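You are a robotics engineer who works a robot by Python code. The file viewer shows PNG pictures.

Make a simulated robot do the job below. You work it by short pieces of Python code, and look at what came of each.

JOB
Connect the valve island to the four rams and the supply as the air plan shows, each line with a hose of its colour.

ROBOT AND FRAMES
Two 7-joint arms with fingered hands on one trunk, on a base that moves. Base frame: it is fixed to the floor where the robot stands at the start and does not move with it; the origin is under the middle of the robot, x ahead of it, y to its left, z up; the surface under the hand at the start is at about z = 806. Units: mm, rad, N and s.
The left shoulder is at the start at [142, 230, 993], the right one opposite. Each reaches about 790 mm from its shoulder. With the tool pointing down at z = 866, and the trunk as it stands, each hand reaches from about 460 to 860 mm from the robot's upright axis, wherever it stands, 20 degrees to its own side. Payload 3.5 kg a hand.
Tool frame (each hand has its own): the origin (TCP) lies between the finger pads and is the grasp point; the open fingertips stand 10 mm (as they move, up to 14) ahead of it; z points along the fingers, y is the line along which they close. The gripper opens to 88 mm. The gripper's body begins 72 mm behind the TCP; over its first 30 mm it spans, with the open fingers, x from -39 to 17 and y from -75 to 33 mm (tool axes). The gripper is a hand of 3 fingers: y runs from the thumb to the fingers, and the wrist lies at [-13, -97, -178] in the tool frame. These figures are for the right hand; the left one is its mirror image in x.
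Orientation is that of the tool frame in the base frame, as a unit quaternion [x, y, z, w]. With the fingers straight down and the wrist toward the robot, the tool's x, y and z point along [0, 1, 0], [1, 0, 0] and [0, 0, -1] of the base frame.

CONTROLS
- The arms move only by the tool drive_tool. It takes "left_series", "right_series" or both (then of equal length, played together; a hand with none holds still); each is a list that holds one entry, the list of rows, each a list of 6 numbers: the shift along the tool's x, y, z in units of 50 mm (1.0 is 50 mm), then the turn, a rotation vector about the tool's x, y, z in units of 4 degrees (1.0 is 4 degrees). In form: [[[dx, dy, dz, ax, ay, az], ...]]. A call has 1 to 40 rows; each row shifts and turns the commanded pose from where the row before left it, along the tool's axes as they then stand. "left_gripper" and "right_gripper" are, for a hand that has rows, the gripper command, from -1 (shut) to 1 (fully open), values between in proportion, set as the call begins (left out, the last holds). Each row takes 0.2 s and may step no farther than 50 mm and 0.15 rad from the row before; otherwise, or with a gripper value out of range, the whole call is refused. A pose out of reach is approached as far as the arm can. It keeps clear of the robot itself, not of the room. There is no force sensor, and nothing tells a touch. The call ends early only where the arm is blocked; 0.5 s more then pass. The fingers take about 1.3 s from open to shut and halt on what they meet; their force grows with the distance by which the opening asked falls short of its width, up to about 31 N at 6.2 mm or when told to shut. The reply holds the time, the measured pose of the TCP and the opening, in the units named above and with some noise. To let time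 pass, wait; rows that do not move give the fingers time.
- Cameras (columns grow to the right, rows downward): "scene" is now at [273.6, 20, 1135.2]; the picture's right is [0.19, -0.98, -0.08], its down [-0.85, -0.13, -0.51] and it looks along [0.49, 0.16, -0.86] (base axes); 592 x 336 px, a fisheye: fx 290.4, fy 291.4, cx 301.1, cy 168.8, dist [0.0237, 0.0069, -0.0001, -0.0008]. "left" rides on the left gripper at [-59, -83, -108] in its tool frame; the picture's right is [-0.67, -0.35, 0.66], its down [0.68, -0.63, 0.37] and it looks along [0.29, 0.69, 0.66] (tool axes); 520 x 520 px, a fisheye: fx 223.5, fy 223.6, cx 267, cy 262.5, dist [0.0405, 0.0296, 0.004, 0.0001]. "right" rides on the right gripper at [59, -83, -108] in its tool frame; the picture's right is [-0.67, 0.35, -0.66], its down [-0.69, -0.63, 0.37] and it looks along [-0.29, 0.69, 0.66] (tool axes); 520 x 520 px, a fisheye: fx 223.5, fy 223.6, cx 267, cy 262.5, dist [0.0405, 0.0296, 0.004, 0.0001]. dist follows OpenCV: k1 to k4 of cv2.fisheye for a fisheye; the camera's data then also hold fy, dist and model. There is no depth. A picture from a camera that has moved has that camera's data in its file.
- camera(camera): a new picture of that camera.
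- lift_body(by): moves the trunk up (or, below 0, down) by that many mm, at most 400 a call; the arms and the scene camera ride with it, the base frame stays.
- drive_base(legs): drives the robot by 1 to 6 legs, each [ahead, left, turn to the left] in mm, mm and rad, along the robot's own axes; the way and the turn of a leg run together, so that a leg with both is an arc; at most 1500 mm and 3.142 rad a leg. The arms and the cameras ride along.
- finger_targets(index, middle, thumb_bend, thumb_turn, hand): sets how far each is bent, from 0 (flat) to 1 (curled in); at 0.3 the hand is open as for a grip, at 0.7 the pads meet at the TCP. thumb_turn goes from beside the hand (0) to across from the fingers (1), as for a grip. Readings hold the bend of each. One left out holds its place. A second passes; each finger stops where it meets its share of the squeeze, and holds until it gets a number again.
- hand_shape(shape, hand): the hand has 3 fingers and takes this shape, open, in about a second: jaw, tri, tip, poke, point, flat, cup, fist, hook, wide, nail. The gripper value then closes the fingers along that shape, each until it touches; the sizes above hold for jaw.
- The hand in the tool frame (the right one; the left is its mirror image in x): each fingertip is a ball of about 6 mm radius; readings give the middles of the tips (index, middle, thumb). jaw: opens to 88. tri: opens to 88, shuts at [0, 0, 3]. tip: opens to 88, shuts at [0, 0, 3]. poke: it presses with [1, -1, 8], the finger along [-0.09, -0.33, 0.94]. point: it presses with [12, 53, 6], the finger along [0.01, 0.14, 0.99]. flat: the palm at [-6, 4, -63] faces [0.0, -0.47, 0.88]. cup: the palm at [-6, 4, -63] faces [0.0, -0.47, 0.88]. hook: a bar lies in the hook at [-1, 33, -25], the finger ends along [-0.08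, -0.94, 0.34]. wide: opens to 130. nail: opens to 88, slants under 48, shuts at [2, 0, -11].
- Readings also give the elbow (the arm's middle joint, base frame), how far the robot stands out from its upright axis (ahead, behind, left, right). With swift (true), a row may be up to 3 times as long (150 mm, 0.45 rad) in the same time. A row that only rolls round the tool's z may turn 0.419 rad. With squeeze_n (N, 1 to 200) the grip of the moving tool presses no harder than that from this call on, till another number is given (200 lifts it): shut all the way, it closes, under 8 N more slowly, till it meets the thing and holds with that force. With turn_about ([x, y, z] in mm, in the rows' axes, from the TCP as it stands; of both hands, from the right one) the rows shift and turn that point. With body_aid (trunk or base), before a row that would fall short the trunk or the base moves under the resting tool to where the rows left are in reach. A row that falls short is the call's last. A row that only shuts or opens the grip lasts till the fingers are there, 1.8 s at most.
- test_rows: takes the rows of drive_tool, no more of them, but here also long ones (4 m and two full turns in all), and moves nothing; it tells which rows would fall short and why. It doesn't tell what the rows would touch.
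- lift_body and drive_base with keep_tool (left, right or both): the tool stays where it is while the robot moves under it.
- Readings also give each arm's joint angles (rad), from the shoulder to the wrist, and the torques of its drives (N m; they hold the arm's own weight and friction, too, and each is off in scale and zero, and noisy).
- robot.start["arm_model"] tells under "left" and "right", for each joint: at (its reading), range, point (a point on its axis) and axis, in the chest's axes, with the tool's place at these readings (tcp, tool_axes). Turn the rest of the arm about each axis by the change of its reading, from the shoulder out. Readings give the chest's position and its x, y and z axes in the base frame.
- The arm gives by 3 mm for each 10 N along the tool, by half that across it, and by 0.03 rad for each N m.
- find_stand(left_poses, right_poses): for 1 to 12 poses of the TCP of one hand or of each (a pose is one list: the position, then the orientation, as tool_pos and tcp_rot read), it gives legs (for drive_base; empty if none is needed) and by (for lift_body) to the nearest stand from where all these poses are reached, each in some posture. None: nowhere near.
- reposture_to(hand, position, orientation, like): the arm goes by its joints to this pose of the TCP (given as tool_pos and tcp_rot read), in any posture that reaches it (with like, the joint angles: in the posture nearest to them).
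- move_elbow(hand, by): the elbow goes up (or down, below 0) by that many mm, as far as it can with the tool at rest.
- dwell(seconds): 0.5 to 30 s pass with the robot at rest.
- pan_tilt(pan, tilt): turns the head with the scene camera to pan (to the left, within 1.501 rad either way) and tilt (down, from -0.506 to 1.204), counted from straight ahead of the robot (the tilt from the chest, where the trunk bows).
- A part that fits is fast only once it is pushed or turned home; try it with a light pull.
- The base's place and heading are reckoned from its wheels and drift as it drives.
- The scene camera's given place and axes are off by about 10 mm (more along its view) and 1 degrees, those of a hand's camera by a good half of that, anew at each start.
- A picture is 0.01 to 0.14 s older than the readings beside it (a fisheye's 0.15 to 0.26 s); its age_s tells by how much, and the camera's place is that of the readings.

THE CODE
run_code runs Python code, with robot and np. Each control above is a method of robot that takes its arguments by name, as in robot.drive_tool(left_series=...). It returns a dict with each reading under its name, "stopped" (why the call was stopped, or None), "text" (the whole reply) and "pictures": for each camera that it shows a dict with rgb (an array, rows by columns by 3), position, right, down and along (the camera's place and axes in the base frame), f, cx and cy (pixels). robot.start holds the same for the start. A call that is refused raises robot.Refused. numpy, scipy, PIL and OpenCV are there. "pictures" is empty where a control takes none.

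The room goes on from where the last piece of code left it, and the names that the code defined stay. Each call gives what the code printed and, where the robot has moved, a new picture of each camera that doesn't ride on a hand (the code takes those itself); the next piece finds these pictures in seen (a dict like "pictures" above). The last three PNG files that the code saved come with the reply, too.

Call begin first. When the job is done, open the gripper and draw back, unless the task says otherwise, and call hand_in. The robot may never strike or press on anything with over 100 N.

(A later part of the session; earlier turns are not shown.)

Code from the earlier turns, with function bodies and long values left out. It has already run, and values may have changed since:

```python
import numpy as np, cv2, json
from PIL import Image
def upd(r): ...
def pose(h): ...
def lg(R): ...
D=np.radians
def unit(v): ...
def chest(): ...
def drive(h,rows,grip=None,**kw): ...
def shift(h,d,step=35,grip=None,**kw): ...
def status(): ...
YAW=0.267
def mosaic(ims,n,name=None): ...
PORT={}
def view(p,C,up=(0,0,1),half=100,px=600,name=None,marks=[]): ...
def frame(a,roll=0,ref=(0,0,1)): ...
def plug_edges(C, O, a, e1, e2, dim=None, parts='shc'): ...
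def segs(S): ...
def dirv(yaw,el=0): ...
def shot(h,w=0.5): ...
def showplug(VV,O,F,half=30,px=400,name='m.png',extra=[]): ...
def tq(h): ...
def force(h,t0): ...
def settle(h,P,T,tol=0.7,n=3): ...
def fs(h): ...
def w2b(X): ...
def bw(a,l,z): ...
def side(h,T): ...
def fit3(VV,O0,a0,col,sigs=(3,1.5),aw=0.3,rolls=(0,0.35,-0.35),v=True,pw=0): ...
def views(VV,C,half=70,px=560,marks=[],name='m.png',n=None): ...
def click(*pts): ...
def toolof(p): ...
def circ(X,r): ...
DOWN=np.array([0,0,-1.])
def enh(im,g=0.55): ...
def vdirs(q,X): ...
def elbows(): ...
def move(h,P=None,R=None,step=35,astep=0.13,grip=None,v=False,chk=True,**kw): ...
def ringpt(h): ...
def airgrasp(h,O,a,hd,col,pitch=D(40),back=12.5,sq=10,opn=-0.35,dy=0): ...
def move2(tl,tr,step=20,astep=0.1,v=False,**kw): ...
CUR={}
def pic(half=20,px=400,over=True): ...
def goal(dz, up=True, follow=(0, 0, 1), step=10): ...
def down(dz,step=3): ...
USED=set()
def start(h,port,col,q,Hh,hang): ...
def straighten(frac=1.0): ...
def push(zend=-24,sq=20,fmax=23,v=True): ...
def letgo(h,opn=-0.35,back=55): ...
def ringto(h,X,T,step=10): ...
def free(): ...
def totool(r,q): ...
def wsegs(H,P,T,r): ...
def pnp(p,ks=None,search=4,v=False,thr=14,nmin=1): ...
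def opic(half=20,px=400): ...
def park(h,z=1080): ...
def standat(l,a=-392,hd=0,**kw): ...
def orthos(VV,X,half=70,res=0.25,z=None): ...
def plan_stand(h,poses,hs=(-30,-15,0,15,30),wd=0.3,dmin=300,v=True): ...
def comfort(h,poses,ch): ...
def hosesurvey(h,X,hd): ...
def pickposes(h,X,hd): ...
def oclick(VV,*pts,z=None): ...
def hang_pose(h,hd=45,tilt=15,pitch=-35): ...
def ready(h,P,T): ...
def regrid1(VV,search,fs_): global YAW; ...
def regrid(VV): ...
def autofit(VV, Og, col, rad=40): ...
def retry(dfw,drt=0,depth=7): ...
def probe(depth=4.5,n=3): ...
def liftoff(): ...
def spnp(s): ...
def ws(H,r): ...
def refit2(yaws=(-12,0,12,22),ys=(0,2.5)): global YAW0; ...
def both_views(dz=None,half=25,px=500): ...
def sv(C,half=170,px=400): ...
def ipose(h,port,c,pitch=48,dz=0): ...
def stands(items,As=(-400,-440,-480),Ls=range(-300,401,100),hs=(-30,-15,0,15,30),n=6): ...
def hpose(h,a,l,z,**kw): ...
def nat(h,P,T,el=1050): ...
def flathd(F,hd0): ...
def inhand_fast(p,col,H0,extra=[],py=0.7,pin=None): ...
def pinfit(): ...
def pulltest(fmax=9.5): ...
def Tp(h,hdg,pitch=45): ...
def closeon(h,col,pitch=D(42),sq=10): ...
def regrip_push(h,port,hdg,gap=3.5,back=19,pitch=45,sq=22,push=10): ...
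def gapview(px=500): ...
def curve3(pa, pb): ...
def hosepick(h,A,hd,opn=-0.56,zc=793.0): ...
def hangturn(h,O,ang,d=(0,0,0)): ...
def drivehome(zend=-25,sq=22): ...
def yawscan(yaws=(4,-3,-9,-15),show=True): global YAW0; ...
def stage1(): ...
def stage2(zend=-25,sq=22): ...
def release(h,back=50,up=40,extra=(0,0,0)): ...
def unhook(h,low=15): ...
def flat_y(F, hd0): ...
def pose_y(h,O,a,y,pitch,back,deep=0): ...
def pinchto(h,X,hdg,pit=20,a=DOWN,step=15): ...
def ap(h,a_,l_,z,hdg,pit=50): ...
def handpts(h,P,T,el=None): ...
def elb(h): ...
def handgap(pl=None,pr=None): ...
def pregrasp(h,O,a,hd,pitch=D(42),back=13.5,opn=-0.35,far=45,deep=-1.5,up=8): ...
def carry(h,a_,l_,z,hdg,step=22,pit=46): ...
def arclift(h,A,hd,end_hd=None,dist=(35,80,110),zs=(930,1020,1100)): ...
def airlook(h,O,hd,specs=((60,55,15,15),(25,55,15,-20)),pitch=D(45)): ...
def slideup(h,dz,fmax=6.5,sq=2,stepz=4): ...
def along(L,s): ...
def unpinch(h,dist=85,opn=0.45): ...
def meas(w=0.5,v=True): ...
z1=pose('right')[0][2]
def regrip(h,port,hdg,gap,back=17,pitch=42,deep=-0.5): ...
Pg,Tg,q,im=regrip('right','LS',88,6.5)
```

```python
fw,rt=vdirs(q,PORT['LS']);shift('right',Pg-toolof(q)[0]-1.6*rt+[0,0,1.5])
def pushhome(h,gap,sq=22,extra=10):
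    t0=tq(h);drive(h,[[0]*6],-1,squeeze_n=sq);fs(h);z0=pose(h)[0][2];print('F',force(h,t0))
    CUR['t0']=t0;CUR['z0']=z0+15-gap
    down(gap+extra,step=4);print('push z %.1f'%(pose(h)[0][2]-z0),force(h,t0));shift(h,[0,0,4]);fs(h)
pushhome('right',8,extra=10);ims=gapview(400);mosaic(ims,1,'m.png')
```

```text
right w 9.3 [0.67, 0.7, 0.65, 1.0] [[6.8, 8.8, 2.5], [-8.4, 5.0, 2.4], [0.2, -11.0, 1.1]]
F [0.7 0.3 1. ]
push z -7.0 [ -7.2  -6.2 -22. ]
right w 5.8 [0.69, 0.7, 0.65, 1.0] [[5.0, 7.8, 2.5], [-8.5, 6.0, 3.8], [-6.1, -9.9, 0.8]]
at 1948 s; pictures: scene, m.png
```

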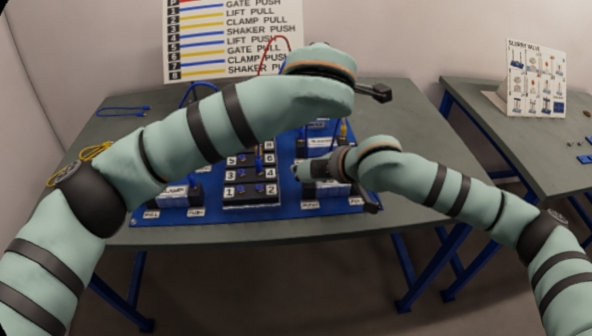

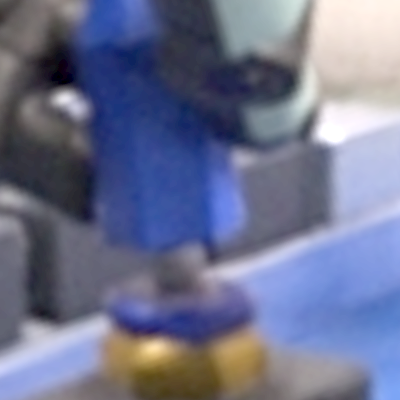

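```python
t0=CUR['t0'];print(force('right',t0));shift('right',[0,0,5]);print(force('right',t0));ims=gapview(400)
shift('right',3.0*CUR['rt']);ims+=gapview(400);print(force('right',t0));fs('right');mosaic(ims,2,'m.png')
```

```text
[ -4.1  -4.4 -13.9]
[-2.7 -4.4 -6.8]
[-1.  -4.4 -7.1]
right w 4.7 [0.66, 0.71, 0.66, 1.0] [[11.0, 8.2, 3.0], [-11.0, 2.9, 2.0], [-3.3, -8.0, 0.5]]
at 1952 s; pictures: scene, m.png
```

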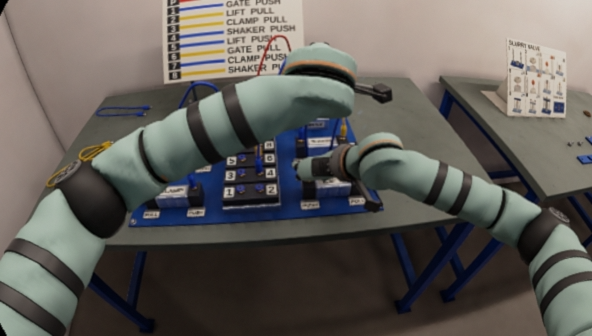

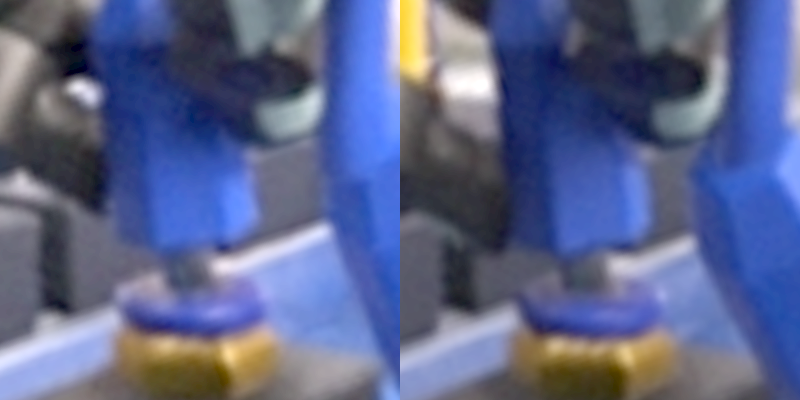

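```python
drive('right',[[0]*6],-0.35,squeeze_n=10);print(ringpt('left'),w2b(ringpt('left')))
shift('left',[0,0,1108-ringpt('left')[2]],step=8)
for pit in(50,60,70):
    Pg,Tg=pose_y('right',PORT['LS']+[0,0,6],DOWN,dirv(YAW+D(88)),D(pit),17,0);print(pit,handgap(pr=(Pg,Tg)),comfort('right',[(Pg,Tg)],chest())[0])
q=shot('right');O=PORT['LS']+[0,0,6]
mosaic([enh(view(q,O+[0,0,6],half=25,px=500,marks=[circ(PORT['LS'],3.5)]+segs(plug_edges(q['position'],O,*frame(DOWN,0,(1,0,0)),parts='hc'))),0.65)],1,'m.png')
```

```text
[ 453.7 -120.5 1089.4] [  24.1 -169.     0. ]
50 (53, np.int64(2), np.int64(8)) 0.0005085831281848575
60 (38, np.int64(7), np.int64(8)) 0
70 (22, np.int64(7), np.int64(8)) 0
at 1957 s; pictures: scene, m.png
```

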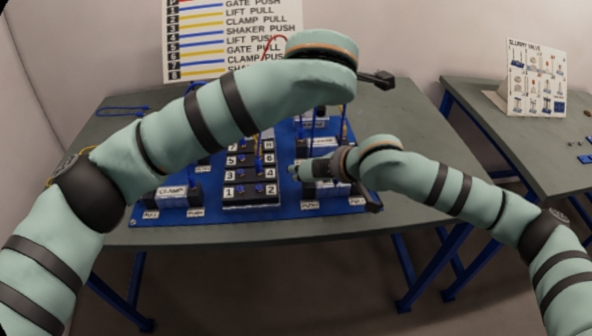

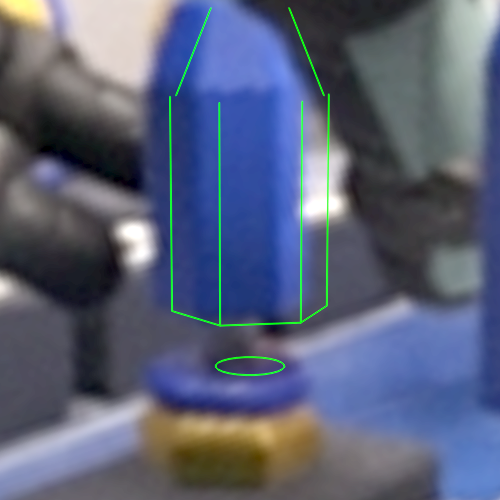

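```python
import inspect
print(CUR.keys())
status()
```

```text
dict_keys(['h', 'port', 'col', 'q', 'H', 'hang', 'd', 'far', 'e', 'fw', 'rt', 'el', 't0', 'z0', 'zc', 'hz', 'corr'])
clock 1956.8; robot x, y, heading [-185.5, -190.9, 0.273]; chest position [-156.6, -178.4, 1104.6]; trunk travel left (down, up) [-183.0, 271.0]; stands out [668.0, 265.0, 300.0, 474.0]; 
left [467.4, -117.9, 1091.8] [0.575, 0.751, 0.175, 0.274] w 0.0 q [1.658, 0.305, -0.927, 1.429, 0.705, -1.66, 1.89] el [133.7, 111.6, 1092.2]
right [440.6, -100.9, 875.5] [-0.111, 0.907, 0.049, 0.403] w 27.9 q [1.11, 0.859, -0.923, 1.714, 1.115, -0.763, -0.518] el [227.5, -487.8, 999.7]
at 1957 s; pictures: none, as the robot has not moved
```

```python
Pg,Tg,q,im=regrip('right','LS',88,6,pitch=58)
fs('right')
im2=enh(view(q,PORT['LS']+[0,0,12],half=25,px=500),0.65)
im3=enh(view(q,PORT['LS']+[0,0,12],half=110,px=500),0.65)
mosaic([im,im2,im3],'m.png',3)
```

```text
right w 27.9 [0.57, 0.57, 0.58, 1.0] [[6.6, 20.0, 3.4], [-7.1, 20.0, 3.5], [0.0, -21.0, 3.0]]
Traceback (most recent call last):
  File "code282", line 5, in <module>
    mosaic([im,im2,im3],'m.png',3)
    ~~~~~~^^^^^^^^^^^^^^^^^^^^^^^^
  File "code13", line 14, in mosaic
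    while len(ims)%n: ims.append(np.zeros_like(ims[0]))
          ~~~~~~~~^~
TypeError: unsupported operand type(s) for %: 'int' and 'str'
at 1961 s; pictures: scene
```

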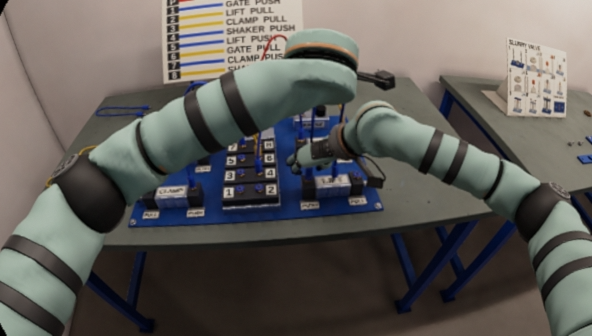

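```python
import types
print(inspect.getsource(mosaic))
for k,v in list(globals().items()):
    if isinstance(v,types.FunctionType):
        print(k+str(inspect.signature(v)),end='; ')
mosaic([im,im2,im3],3)
```

```text
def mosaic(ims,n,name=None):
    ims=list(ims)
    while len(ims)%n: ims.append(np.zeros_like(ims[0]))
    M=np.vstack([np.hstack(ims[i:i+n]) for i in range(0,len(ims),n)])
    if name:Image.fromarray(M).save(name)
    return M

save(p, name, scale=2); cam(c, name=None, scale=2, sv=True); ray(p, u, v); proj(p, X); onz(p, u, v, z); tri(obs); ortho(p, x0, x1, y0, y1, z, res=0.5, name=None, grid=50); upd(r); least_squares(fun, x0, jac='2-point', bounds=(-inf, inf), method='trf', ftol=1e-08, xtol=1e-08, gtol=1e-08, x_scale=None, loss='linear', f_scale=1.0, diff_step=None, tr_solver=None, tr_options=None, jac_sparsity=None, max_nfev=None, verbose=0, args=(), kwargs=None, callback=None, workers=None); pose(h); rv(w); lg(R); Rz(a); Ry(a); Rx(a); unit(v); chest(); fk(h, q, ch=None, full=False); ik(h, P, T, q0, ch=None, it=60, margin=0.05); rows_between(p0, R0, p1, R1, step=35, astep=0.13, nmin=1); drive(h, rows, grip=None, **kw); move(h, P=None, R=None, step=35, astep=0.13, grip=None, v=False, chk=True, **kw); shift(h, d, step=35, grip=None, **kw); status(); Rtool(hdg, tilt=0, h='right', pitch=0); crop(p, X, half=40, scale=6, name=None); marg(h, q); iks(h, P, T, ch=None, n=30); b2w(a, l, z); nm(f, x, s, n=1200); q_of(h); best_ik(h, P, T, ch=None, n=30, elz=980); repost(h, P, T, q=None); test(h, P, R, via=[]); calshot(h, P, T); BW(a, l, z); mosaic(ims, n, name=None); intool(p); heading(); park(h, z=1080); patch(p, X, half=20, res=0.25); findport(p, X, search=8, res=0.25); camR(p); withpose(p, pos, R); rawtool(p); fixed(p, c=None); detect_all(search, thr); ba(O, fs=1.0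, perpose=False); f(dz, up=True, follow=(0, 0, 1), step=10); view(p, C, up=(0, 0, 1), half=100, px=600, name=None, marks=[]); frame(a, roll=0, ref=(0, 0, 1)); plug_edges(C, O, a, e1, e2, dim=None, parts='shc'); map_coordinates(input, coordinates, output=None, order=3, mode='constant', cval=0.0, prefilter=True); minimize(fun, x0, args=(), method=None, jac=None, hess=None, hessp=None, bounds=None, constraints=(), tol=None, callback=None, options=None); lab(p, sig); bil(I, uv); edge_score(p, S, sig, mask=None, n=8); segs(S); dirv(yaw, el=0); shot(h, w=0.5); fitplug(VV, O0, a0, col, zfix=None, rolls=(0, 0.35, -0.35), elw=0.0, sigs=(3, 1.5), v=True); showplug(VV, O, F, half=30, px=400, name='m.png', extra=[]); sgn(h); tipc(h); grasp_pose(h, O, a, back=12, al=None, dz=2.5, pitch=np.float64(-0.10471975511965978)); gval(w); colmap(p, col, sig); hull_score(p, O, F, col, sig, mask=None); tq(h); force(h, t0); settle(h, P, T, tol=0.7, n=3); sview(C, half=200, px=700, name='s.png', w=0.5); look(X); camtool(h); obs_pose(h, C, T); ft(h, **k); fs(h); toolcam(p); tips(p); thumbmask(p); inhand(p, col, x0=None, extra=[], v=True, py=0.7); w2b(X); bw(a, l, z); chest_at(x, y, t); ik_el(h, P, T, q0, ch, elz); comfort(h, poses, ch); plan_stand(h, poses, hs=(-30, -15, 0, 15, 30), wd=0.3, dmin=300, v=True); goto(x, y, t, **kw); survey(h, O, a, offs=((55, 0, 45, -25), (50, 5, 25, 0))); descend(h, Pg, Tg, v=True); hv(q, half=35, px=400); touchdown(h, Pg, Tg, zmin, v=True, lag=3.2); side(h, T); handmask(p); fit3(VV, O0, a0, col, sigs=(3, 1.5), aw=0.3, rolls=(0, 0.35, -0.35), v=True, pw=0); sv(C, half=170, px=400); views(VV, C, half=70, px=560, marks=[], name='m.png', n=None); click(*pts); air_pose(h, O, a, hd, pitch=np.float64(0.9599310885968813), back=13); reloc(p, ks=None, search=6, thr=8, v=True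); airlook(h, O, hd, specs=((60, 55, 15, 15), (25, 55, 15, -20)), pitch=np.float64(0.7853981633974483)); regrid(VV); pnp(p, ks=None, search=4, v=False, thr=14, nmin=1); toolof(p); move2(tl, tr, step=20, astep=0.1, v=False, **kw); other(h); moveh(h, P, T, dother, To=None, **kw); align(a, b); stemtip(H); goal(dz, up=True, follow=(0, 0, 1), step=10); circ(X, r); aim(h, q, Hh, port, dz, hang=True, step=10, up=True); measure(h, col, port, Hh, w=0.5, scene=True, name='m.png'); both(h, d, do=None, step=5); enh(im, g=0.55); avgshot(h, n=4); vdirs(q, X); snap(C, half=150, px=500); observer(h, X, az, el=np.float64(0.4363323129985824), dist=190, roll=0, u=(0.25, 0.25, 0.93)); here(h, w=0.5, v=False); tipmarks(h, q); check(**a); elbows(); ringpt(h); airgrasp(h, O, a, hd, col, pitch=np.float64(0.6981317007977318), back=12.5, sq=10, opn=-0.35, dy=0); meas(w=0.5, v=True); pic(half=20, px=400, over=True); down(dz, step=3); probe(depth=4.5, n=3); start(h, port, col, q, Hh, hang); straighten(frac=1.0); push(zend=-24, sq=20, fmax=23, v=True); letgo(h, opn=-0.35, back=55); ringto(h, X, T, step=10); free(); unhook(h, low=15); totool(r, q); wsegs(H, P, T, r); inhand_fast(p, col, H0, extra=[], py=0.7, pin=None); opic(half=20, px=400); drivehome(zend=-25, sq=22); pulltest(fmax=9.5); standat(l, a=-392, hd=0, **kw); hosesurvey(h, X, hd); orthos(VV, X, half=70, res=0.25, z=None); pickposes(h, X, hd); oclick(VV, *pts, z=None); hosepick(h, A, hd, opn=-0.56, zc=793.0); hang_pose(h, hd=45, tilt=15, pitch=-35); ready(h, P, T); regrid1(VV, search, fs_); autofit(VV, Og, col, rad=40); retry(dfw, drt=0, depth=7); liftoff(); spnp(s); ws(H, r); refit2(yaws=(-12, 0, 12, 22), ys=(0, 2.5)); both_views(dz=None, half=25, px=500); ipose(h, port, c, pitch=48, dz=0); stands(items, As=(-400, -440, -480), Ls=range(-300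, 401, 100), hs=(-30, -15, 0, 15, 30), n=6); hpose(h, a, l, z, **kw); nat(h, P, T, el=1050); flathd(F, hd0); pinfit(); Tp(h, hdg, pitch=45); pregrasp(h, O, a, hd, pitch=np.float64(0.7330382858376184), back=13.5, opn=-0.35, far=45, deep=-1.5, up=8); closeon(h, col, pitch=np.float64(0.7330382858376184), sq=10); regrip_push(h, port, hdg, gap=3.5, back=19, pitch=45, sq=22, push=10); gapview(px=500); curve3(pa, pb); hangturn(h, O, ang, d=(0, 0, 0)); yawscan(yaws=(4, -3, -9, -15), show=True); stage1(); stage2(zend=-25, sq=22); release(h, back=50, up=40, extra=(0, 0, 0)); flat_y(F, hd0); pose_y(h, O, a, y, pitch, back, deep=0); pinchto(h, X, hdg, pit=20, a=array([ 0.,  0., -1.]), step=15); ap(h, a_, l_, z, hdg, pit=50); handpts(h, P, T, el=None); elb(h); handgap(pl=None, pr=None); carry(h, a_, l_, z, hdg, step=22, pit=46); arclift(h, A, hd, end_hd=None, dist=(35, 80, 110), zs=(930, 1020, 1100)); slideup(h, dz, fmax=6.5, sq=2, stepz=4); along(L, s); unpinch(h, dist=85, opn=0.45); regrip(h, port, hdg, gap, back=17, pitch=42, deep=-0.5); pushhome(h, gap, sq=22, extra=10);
at 1961 s; pictures: none, as the robot has not moved
```

```python
mosaic([im,im2,im3],3,'m.png');
```

```text
at 1961 s; pictures: m.png
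```

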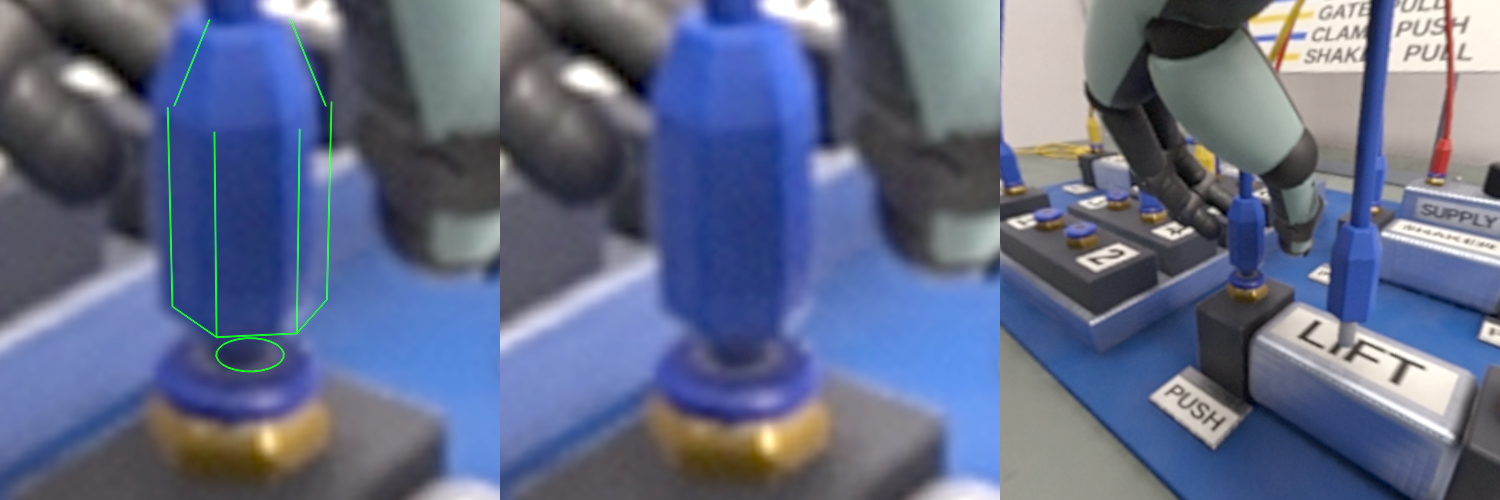

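```python
qq=pnp(q,ks=['1','2','3','5'],v=True)
X=PORT['LS'];fw,rt=vdirs(q,X)
P1,T1=toolof(qq);P0,T0=toolof(q)
print('n',qq['npnp'],'tool diff',(P1-P0)@fw,(P1-P0)@rt,(P1-P0)[2], np.degrees(lg(T1@T0.T)))
print('goal diff',(Pg-P0)@fw,(Pg-P0)@rt,(Pg-P0)[2])
O=X+[0,0,5]
mosaic([enh(view(k,O+[0,0,6],half=25,px=500,marks=[circ(X,3.5)]+segs(plug_edges(k['position'],O,*frame(DOWN,0,(1,0,0)),parts='hc'))),0.65) for k in (q,qq)],2,'m.png');
```

```text
pnp: few 0
n 0 tool diff 0.0 0.0 0.0 [0. 0. 0.]
goal diff 0.11079458934451182 -1.3481609666520367 -0.3981401046734163
at 1961 s; pictures: m.png
```

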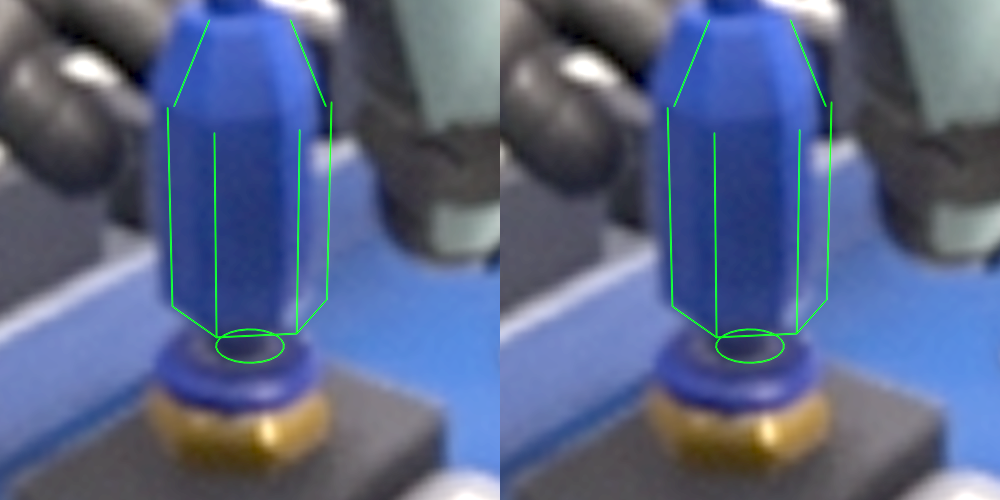

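```python
shift('right',-2.6*rt-1.0*fw,step=4)
q1=shot('right')
t0=tq('right');drive('right',[[0]*6],-1,squeeze_n=10);fs('right');print(force('right',t0))
q2=shot('right')
mosaic([enh(view(k,O+[0,0,8],half=30,px=500),0.65) for k in (q1,q2)],2,'m.png');
```

```text
right w 7.5 [0.66, 0.7, 0.63, 1.0] [[8.4, 9.9, 4.1], [-7.0, 5.1, 4.0], [0.7, -14.0, 2.6]]
[-0.3 -0.3 -0.2]
at 1967 s; pictures: scene, m.png
```

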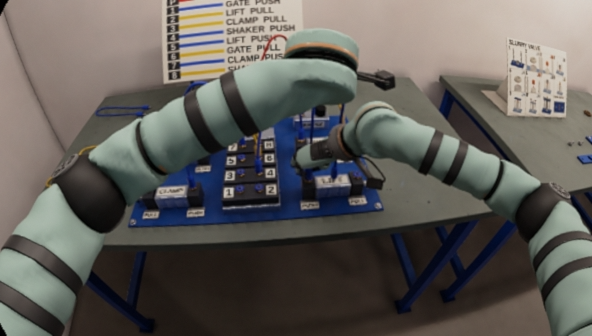

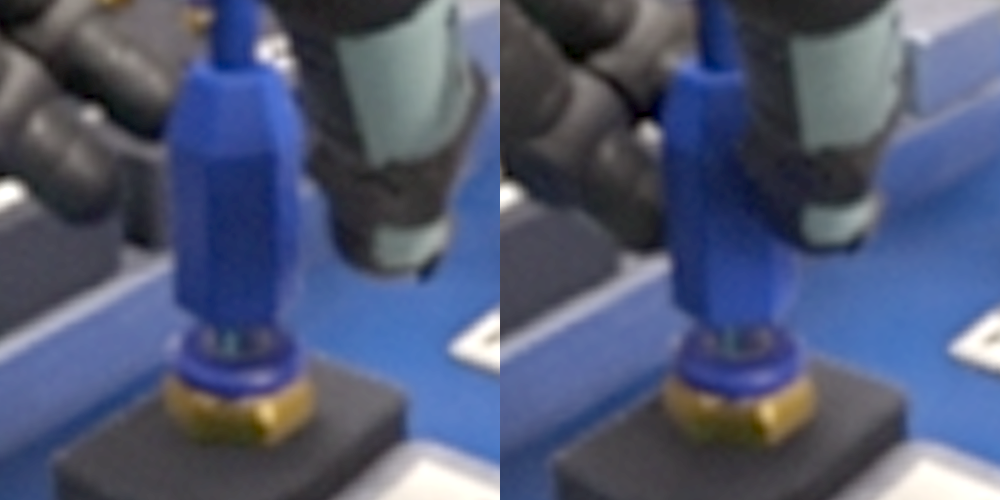

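```python
drive('right',[[0]*6],-0.45,squeeze_n=10)
P,T=pose('right');s_=side('right',T);print(s_@fw,s_@rt, T[:,1]@fw,T[:,1]@rt)
shift('right',3*s_-1.5*T[:,1]+[0,0,-1.5],step=4)
q1=shot('right')
t0=tq('right');drive('right',[[0]*6],-1,squeeze_n=10);fs('right');print(force('right',t0))
q2=shot('right')
mosaic([enh(view(k,O+[0,0,8],half=30,px=500),0.65) for k in (q1,q2)],2,'m.png');
```

```text
-0.7599303306456582 -0.6500045327263345 0.6485200861719892 -0.7611910857561612
right w 9.7 [0.67, 0.67, 0.65, 1.0] [[6.9, 9.6, 3.0], [-8.4, 8.2, 2.6], [-0.3, -11.9, 1.0]]
[ 0.2 -0.8  0.3]
at 1973 s; pictures: scene, m.png
```

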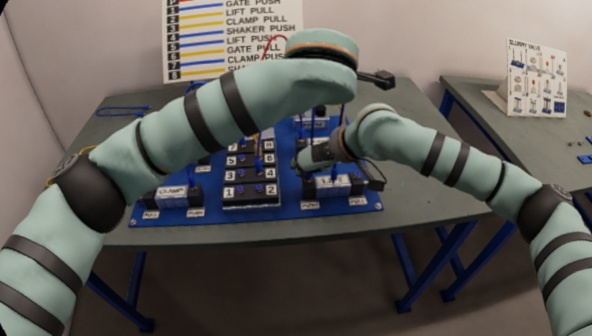

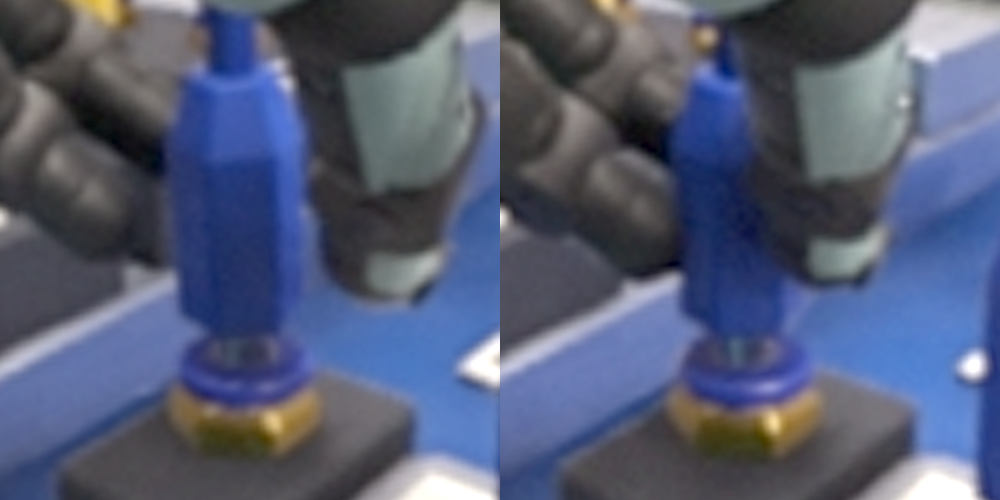

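```python
pushhome('right',6,sq=22,extra=8)
q3=shot('right')
mosaic([enh(view(k,O+[0,0,8],half=30,px=500),0.65) for k in (q2,q3)],2,'m.png');
```

```text
right w 9.3 [0.67, 0.68, 0.64, 1.0] [[7.7, 8.8, 2.7], [-7.7, 8.7, 2.6], [0.5, -10.0, 2.2]]
F [ 0.6  1.3 -0.2]
push z -3.5 [ -1.7   0.  -20.9]
right w 8.1 [0.69, 0.69, 0.64, 1.0] [[5.8, 7.6, 2.9], [-8.8, 8.9, 2.8], [-3.2, -9.7, 1.3]]
at 1978 s; pictures: scene, m.png
```

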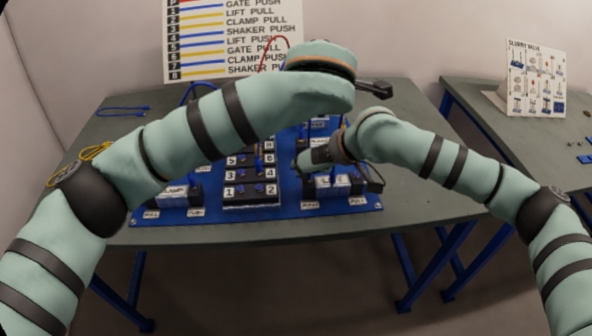

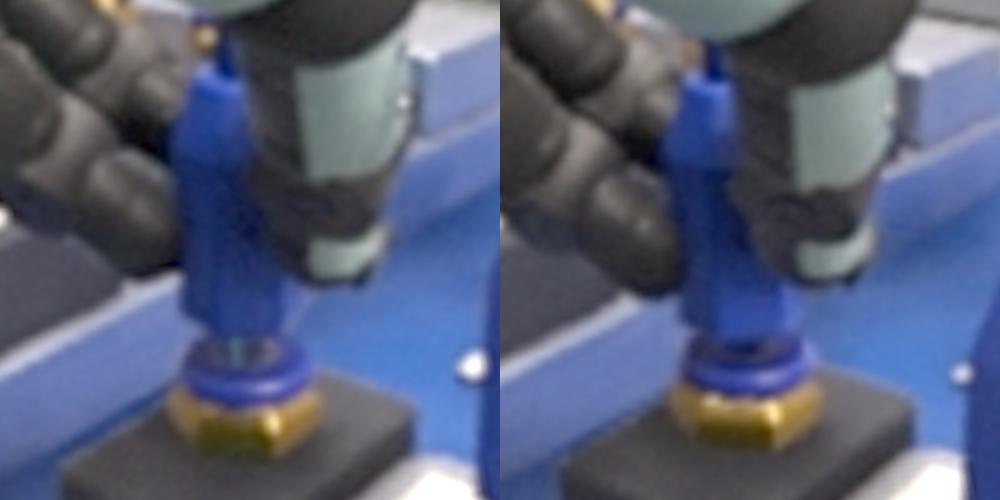

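```python
P0,T0=pose('right');print(force('right',CUR['t0']))
shift('right',-1.5*s_+[0,0,0],step=4)
q4=shot('right');print(force('right',CUR['t0']),pose('right')[0]-P0)
mosaic([enh(view(k,O+[0,0,8],half=30,px=500),0.65) for k in (q3,q4)],2,'m.png');
```

```text
[-0.1 -0.3 -9.7]
[ -1.6  -0.6 -10.8] [0.5 0.3 0.3]
at 1981 s; pictures: scene, m.png
```

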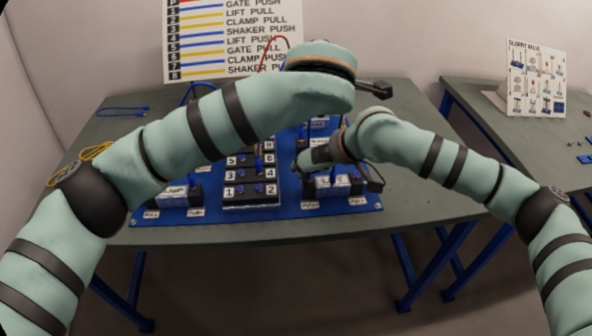

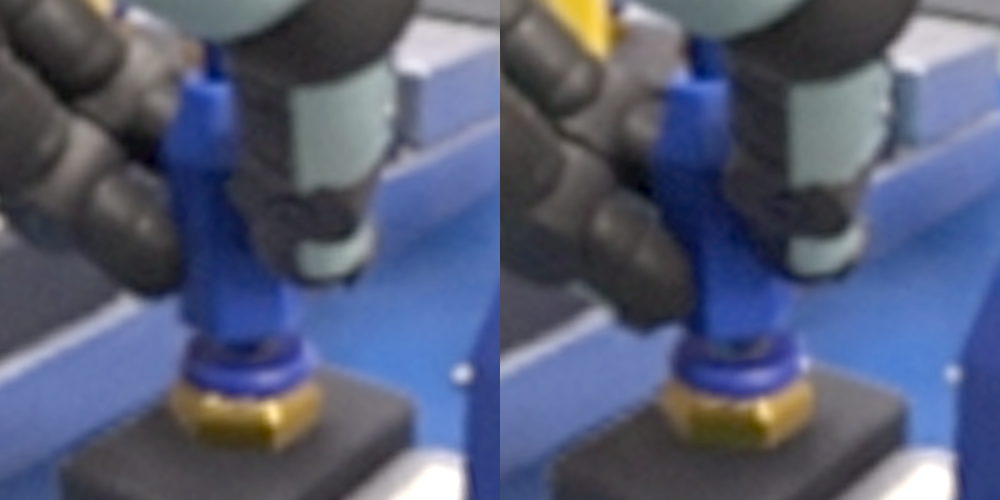

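```python
fs('right')
drive('right',[[0]*6],-0.4,squeeze_n=10)
OFF=-4.0*fw-2.1*rt
O=PORT['LS']+[0,0,4.5]
Pg,Tg=pose_y('right',O+OFF,DOWN,dirv(YAW+D(88)),D(46),14.5,-0.5)
move('right',Pg,Tg,step=5,astep=0.07);settle('right',Pg,Tg)
q1=shot('right')
mosaic([enh(view(q1,O+[0,0,8],half=30,px=500),0.65),enh(view(q1,O+[0,0,8],half=100,px=500),0.65)],2,'m.png');
```

```text
right w 5.7 [0.7, 0.67, 0.65, 1.0] [[10.2, 4.5, 2.3], [-5.2, 9.7, 3.2], [-3.2, -9.5, 1.0]]
at 1988 s; pictures: scene, m.png
```

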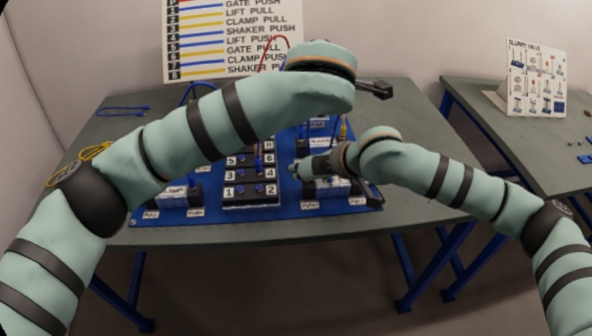

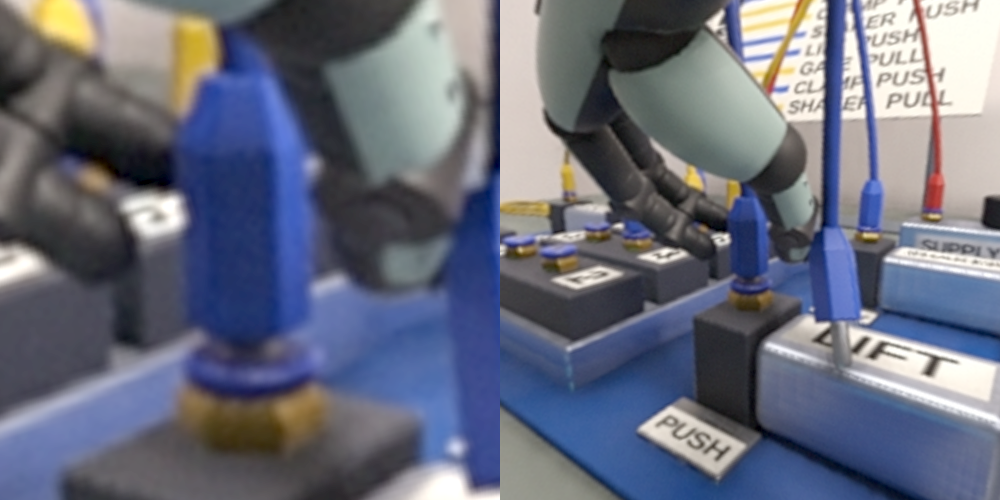

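```python
t0=tq('right');drive('right',[[0]*6],-1,squeeze_n=10);fs('right');print(force('right',t0))
q2=shot('right')
mosaic([enh(view(k,O+[0,0,8],half=30,px=500),0.65) for k in (q1,q2)],2,'m.png');
```

```text
right w 9.2 [0.67, 0.66, 0.65, 1.0] [[6.4, 9.2, 3.3], [-7.7, 10.2, 4.2], [0.7, -12.5, 2.1]]
[ 0.1 -0.5 -0.1]
at 1992 s; pictures: scene, m.png
```

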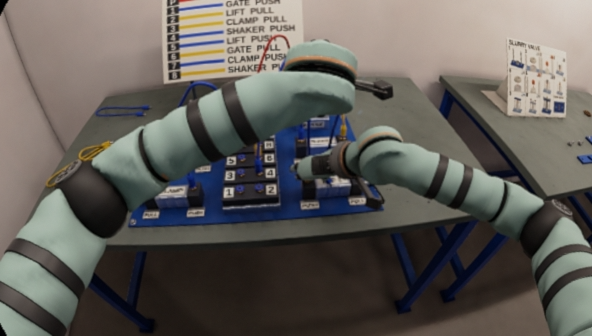

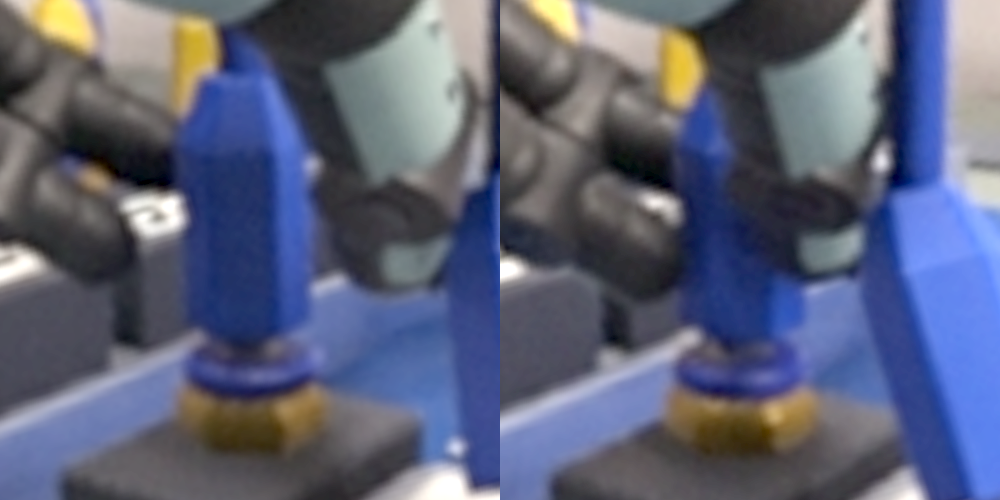

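```python
def cpush(h,gap,sq=22,fmax=28,step=3.5,n=8,bias=(0,0,0)):
    drive(h,[[0]*6],-1,squeeze_n=sq);t0=tq(h);P0,T0=pose(h);CUR['t0']=t0;CUR['z0']=P0[2]+15-gap;tot=0;P=P0;Fp=0
    for i in range(n):
        e=(P0+np.array(bias)-P)*[1,1,0];shift(h,0.8*e+[0,0,-step],step=6);tot+=step;P,T=pose(h);F_=force(h,t0)
        print('dz %.1f exy %s F %s rot %.1f'%(P[2]-P0[2],np.round((P-P0)[:2],1),np.round(F_,1),np.degrees(np.linalg.norm(lg(T@T0.T)))))
        if -F_[2]>fmax:break
    q=shot(h,0.5);fs(h);shift(h,[0,0,max(0,-F_[2])*0.3],step=10);print('rest',force(h,t0));return q
q3=cpush('right',4.5,bias=0.7*rt)
q4=shot('right')
mosaic([enh(view(k,O+[0,0,8],half=30,px=500),0.65) for k in (q3,q4)],2,'m.png');
```

```text
dz -0.9 exy [ 0.6 -0.4] F [-1.1 -1.4 -4.6] rot 0.5
dz -3.3 exy [-0.5  0.1] F [  0.9   0.2 -10.8] rot 0.8
dz -5.2 exy [-1.3 -0.6] F [  3.7   2.1 -10.8] rot 0.6
dz -5.6 exy [-1.4 -0.5] F [  3.2   1.8 -16.4] rot 0.7
dz -5.7 exy [-1.5 -0.9] F [  5.5   3.4 -21.7] rot 0.8
dz -7.5 exy [-2.3  0.1] F [  6.    3.1 -27.3] rot 1.1
dz -8.0 exy [-1.5 -0.7] F [  8.7   0.5 -28.2] rot 1.2
right w 5.1 [0.7, 0.66, 0.67, 1.0] [[6.2, 6.0, 2.2], [-5.5, 10.0, 3.8], [-1.4, -9.0, 3.1]]
rest [ 13.6   3.4 -14.8]
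at 2000 s; pictures: scene, m.png
```

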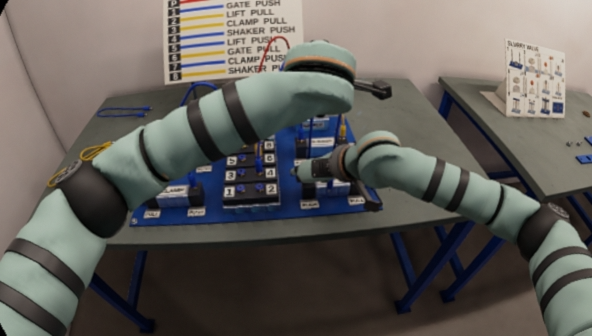

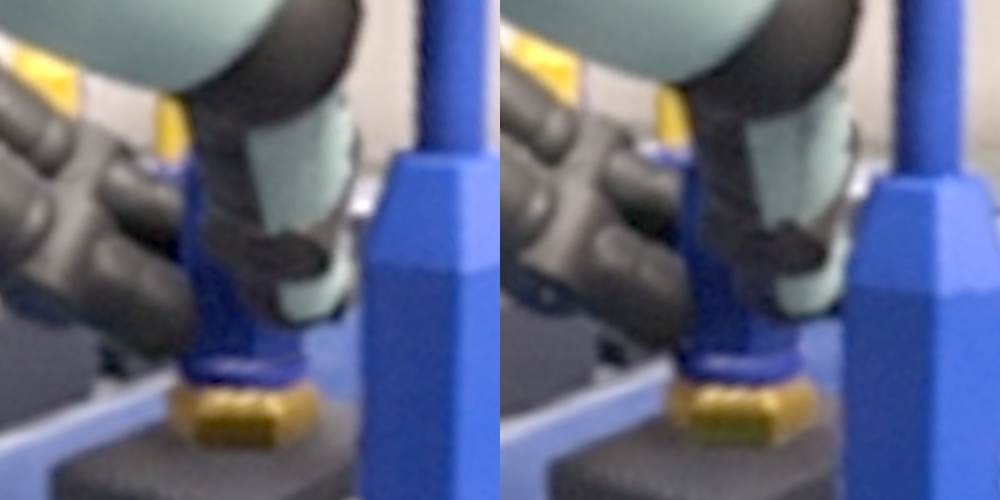

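```python
t0=CUR['t0']
def unload(h,t0,n=3):
    for i in range(n):
        F_=force(h,t0)
        if np.linalg.norm(F_)<3:break
        shift(h,-F_*0.25,step=6)
    print('unloaded',force(h,t0))
def pull(h,t0,fmax=9):
    z0=pose(h)[0][2]
    for i in range(6):
        shift(h,[0,0,2.2]);F_=force(h,t0);print(' pull dz %.1f Fz %.1f'%(pose(h)[0][2]-z0,F_[2]),end=';')
        if F_[2]>fmax:break
    q=shot(h);shift(h,[0,0,-0.3*max(F_[2],0)]);return q
unload('right',t0)
q5=pull('right',t0)
drive('right',[[0]*6],-0.35,squeeze_n=10)
q6=shot('right')
mosaic([enh(view(k,O+[0,0,8],half=30,px=500),0.65) for k in (q5,q6)],2,'m.png');
```

```text
unloaded [ 4.4  1.9 -3.8]
 pull dz 0.8 Fz 0.6; pull dz 2.0 Fz 4.4; pull dz 2.8 Fz 7.4; pull dz 3.7 Fz 10.6;
at 2008 s; pictures: scene, m.png
```

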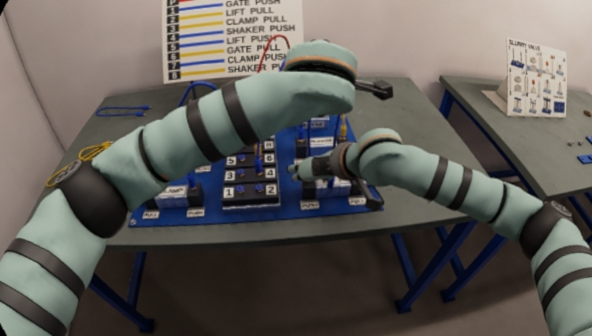

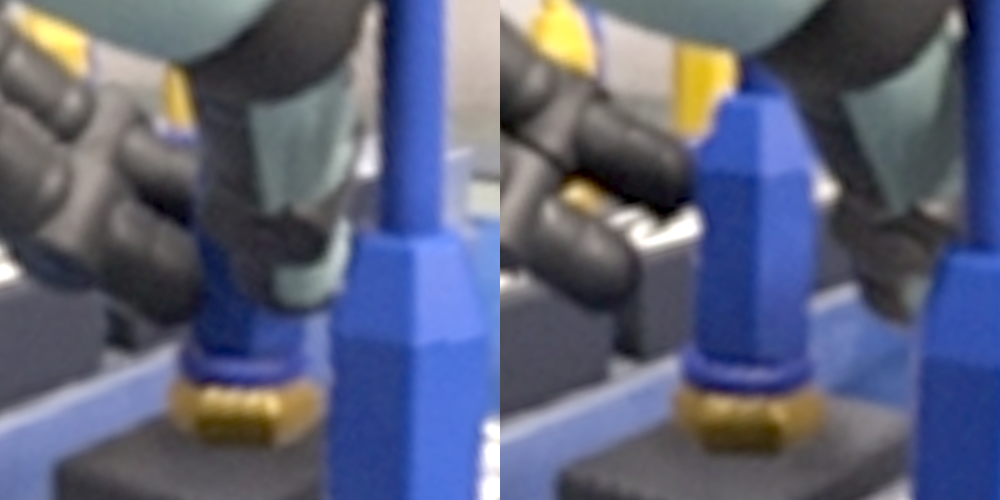

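```python
USED.add('LS')
release('right',back=110,up=40)
print(w2b(pose('right')[0]),w2b(ringpt('left')))
q=shot('right');s=shot('scene') if False else None
Image.fromarray(enh(view(q,bw(20,-170,930),half=170,px=700),0.7)).save('m.png')
```

```text
[ -97.5 -143.1    0. ] [  24.1 -168.9    0. ]
at 2014 s; pictures: scene, m.png
```

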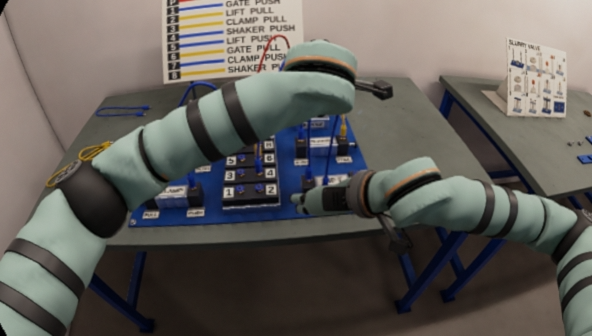

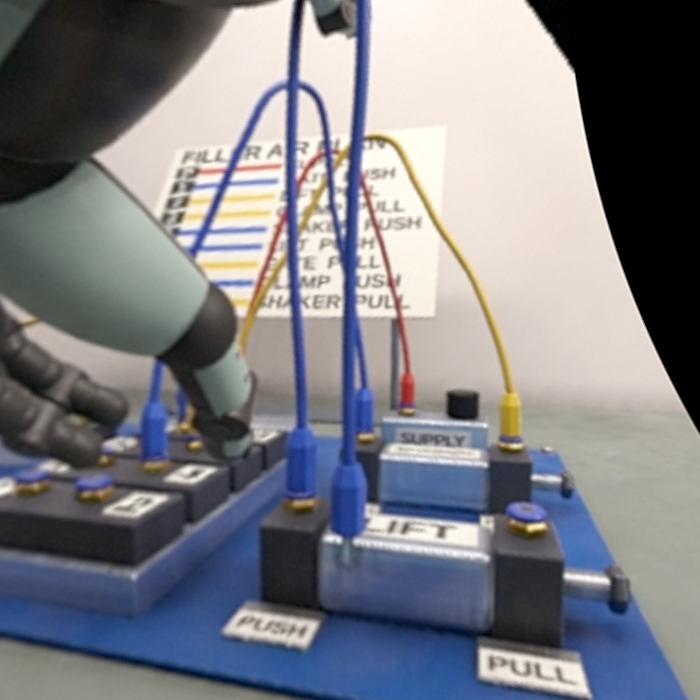

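```python
P,T=pose('right');move('right',P+45*side('right',T)+[0,0,15],T)
Pl,Tl=pose('left');ringto('left',bw(-35,-182,1103),Tl,step=8)
upd(robot.dwell(seconds=5))
VV=airlook('right',bw(-42,-200,860),YAW+D(70),specs=((85,35,20,15),(60,35,20,-25)))
views(VV,bw(-42,-200,865),half=70,px=560)
```

```text
at 2029 s; pictures: scene, m.png
```

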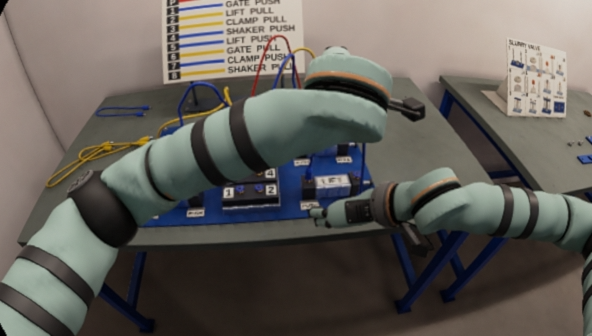

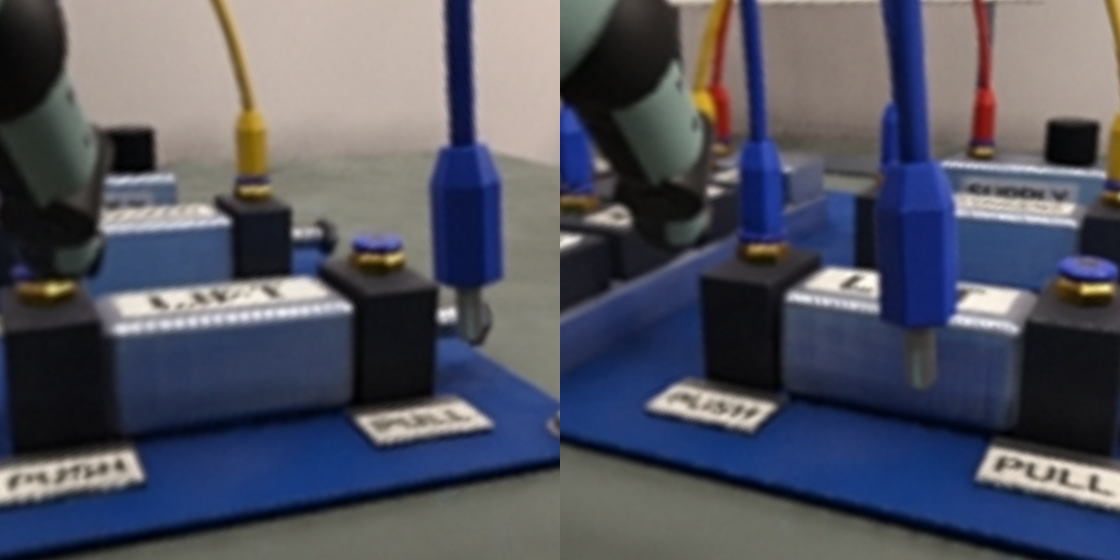

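```python
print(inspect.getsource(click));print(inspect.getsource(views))
A=click((468,285),(920,323));B=click((460,146),(906,165));print(A,B)
```

```text
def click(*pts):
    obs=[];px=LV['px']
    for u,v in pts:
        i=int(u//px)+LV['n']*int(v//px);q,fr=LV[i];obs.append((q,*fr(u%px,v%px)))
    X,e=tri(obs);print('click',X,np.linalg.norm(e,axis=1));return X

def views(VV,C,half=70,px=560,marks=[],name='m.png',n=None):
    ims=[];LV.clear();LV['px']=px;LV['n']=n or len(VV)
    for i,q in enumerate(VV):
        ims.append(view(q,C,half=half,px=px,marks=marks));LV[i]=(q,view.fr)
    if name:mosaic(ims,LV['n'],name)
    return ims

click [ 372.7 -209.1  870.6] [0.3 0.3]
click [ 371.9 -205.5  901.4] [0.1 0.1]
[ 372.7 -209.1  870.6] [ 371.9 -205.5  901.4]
at 2029 s; pictures: none, as the robot has not moved
```

```python
print(w2b(A))
O,F=fit3(VV,A,unit(A-B),'bb');print(w2b(O));showplug(VV,O,F);hd=flathd(F,YAW+D(65))
```

```text
[ -78.2 -231.9    0. ]
fit3 [ 372.6 -208.9  872.4] a [0.01, -0.09, -1.0] score 33.9
[ -78.2 -231.7    0. ]
flat heading 64
at 2029 s; pictures: m.png
```

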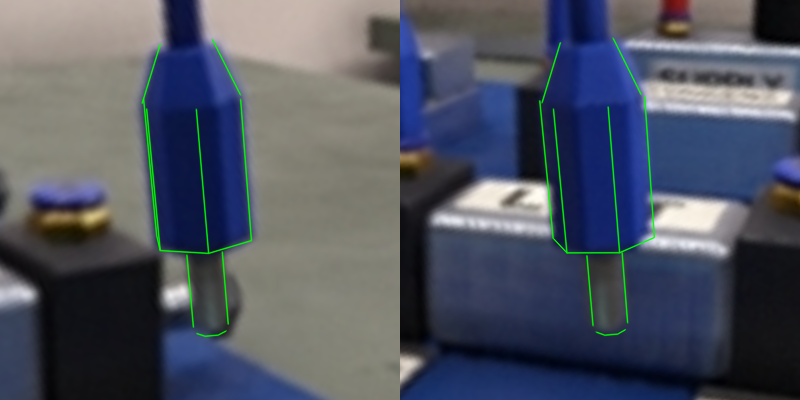

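```python
P,T=pose('right');move('right',P+20*side('right',T),T)
im=pregrasp('right',O,F[0],hd,pitch=D(42),back=14.5,deep=-1.0)
Image.fromarray(im).save('m.png')
```

```text
hand gap [96, 77]
grasp err [-0.3  0.   0.7] n 0
at 2036 s; pictures: scene, m.png
```

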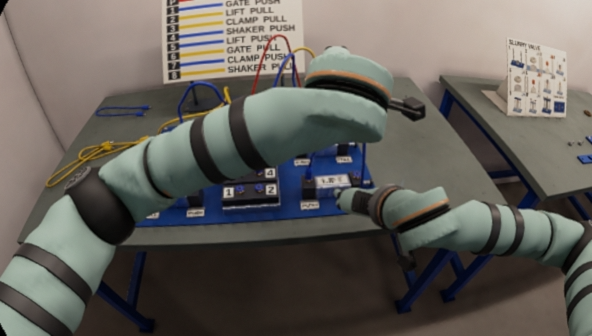

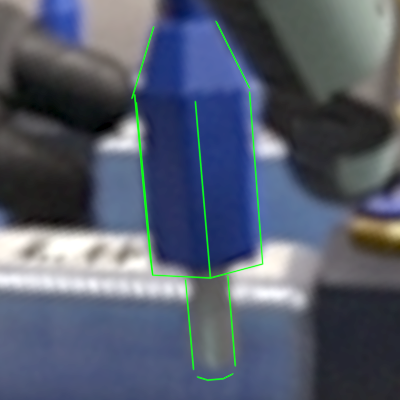

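```python
shift('right',[0,0,0.8])
q,Hh=closeon('right','bb',pitch=D(42))
P,T=toolof(q)
Image.fromarray(enh(view(q,P+T@Hh['O']-[0,0,-5],half=28,px=500,marks=segs(plug_edges(q['position'],P+T@Hh['O'],*[T@f for f in Hh['F']]))),0.7)).save('m.png')
```

```text
right w 10.2 [0.68, 0.65, 0.64, 1.0] [[7.0, 7.3, 2.5], [-8.1, 12.4, 2.6], [0.1, -13.5, 2.6]]
inhand along 13.6 up -6.9 y -0.2 pitch 49.0 yaw -2.7 roll 51 score 22.5 tip [16.3 -5.  27.6] w 9.5
at 2041 s; pictures: scene, m.png
```

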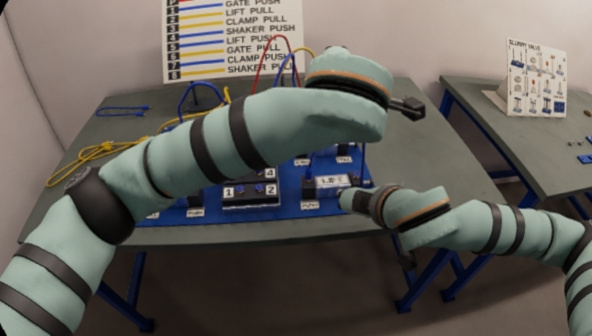

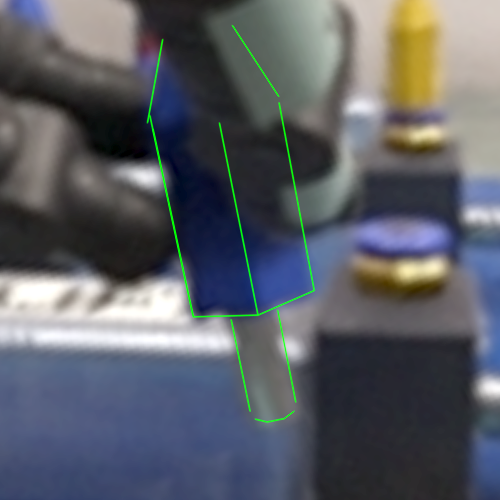

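```python
drive('right',[[0]*6],-0.35,squeeze_n=10);upd(robot.dwell(seconds=1.5))
P,T=pose('right');shift('right',-3.0*side('right',T))
q0=shot('right');im0=enh(view(q0,O-8*F[0],half=28,px=500,marks=segs(plug_edges(q0['position'],O,*F))),0.7)
q,Hh=closeon('right','bb',pitch=D(42))
P,T=toolof(q)
mosaic([im0,enh(view(q,P+T@Hh['O']-[0,0,-5],half=28,px=500,marks=segs(plug_edges(q['position'],P+T@Hh['O'],*[T@f for f in Hh['F']]))),0.7)],2,'m.png');
```

```text
right w 10.1 [0.67, 0.69, 0.62, 1.0] [[6.9, 8.4, 3.3], [-6.7, 8.0, 2.9], [-0.1, -13.3, 1.9]]
inhand along 12.1 up -0.5 y 0.1 pitch 50.5 yaw 2.3 roll -14 score 27.8 tip [19.7 -1.1 23.4] w 8.1
at 2049 s; pictures: scene, m.png
```

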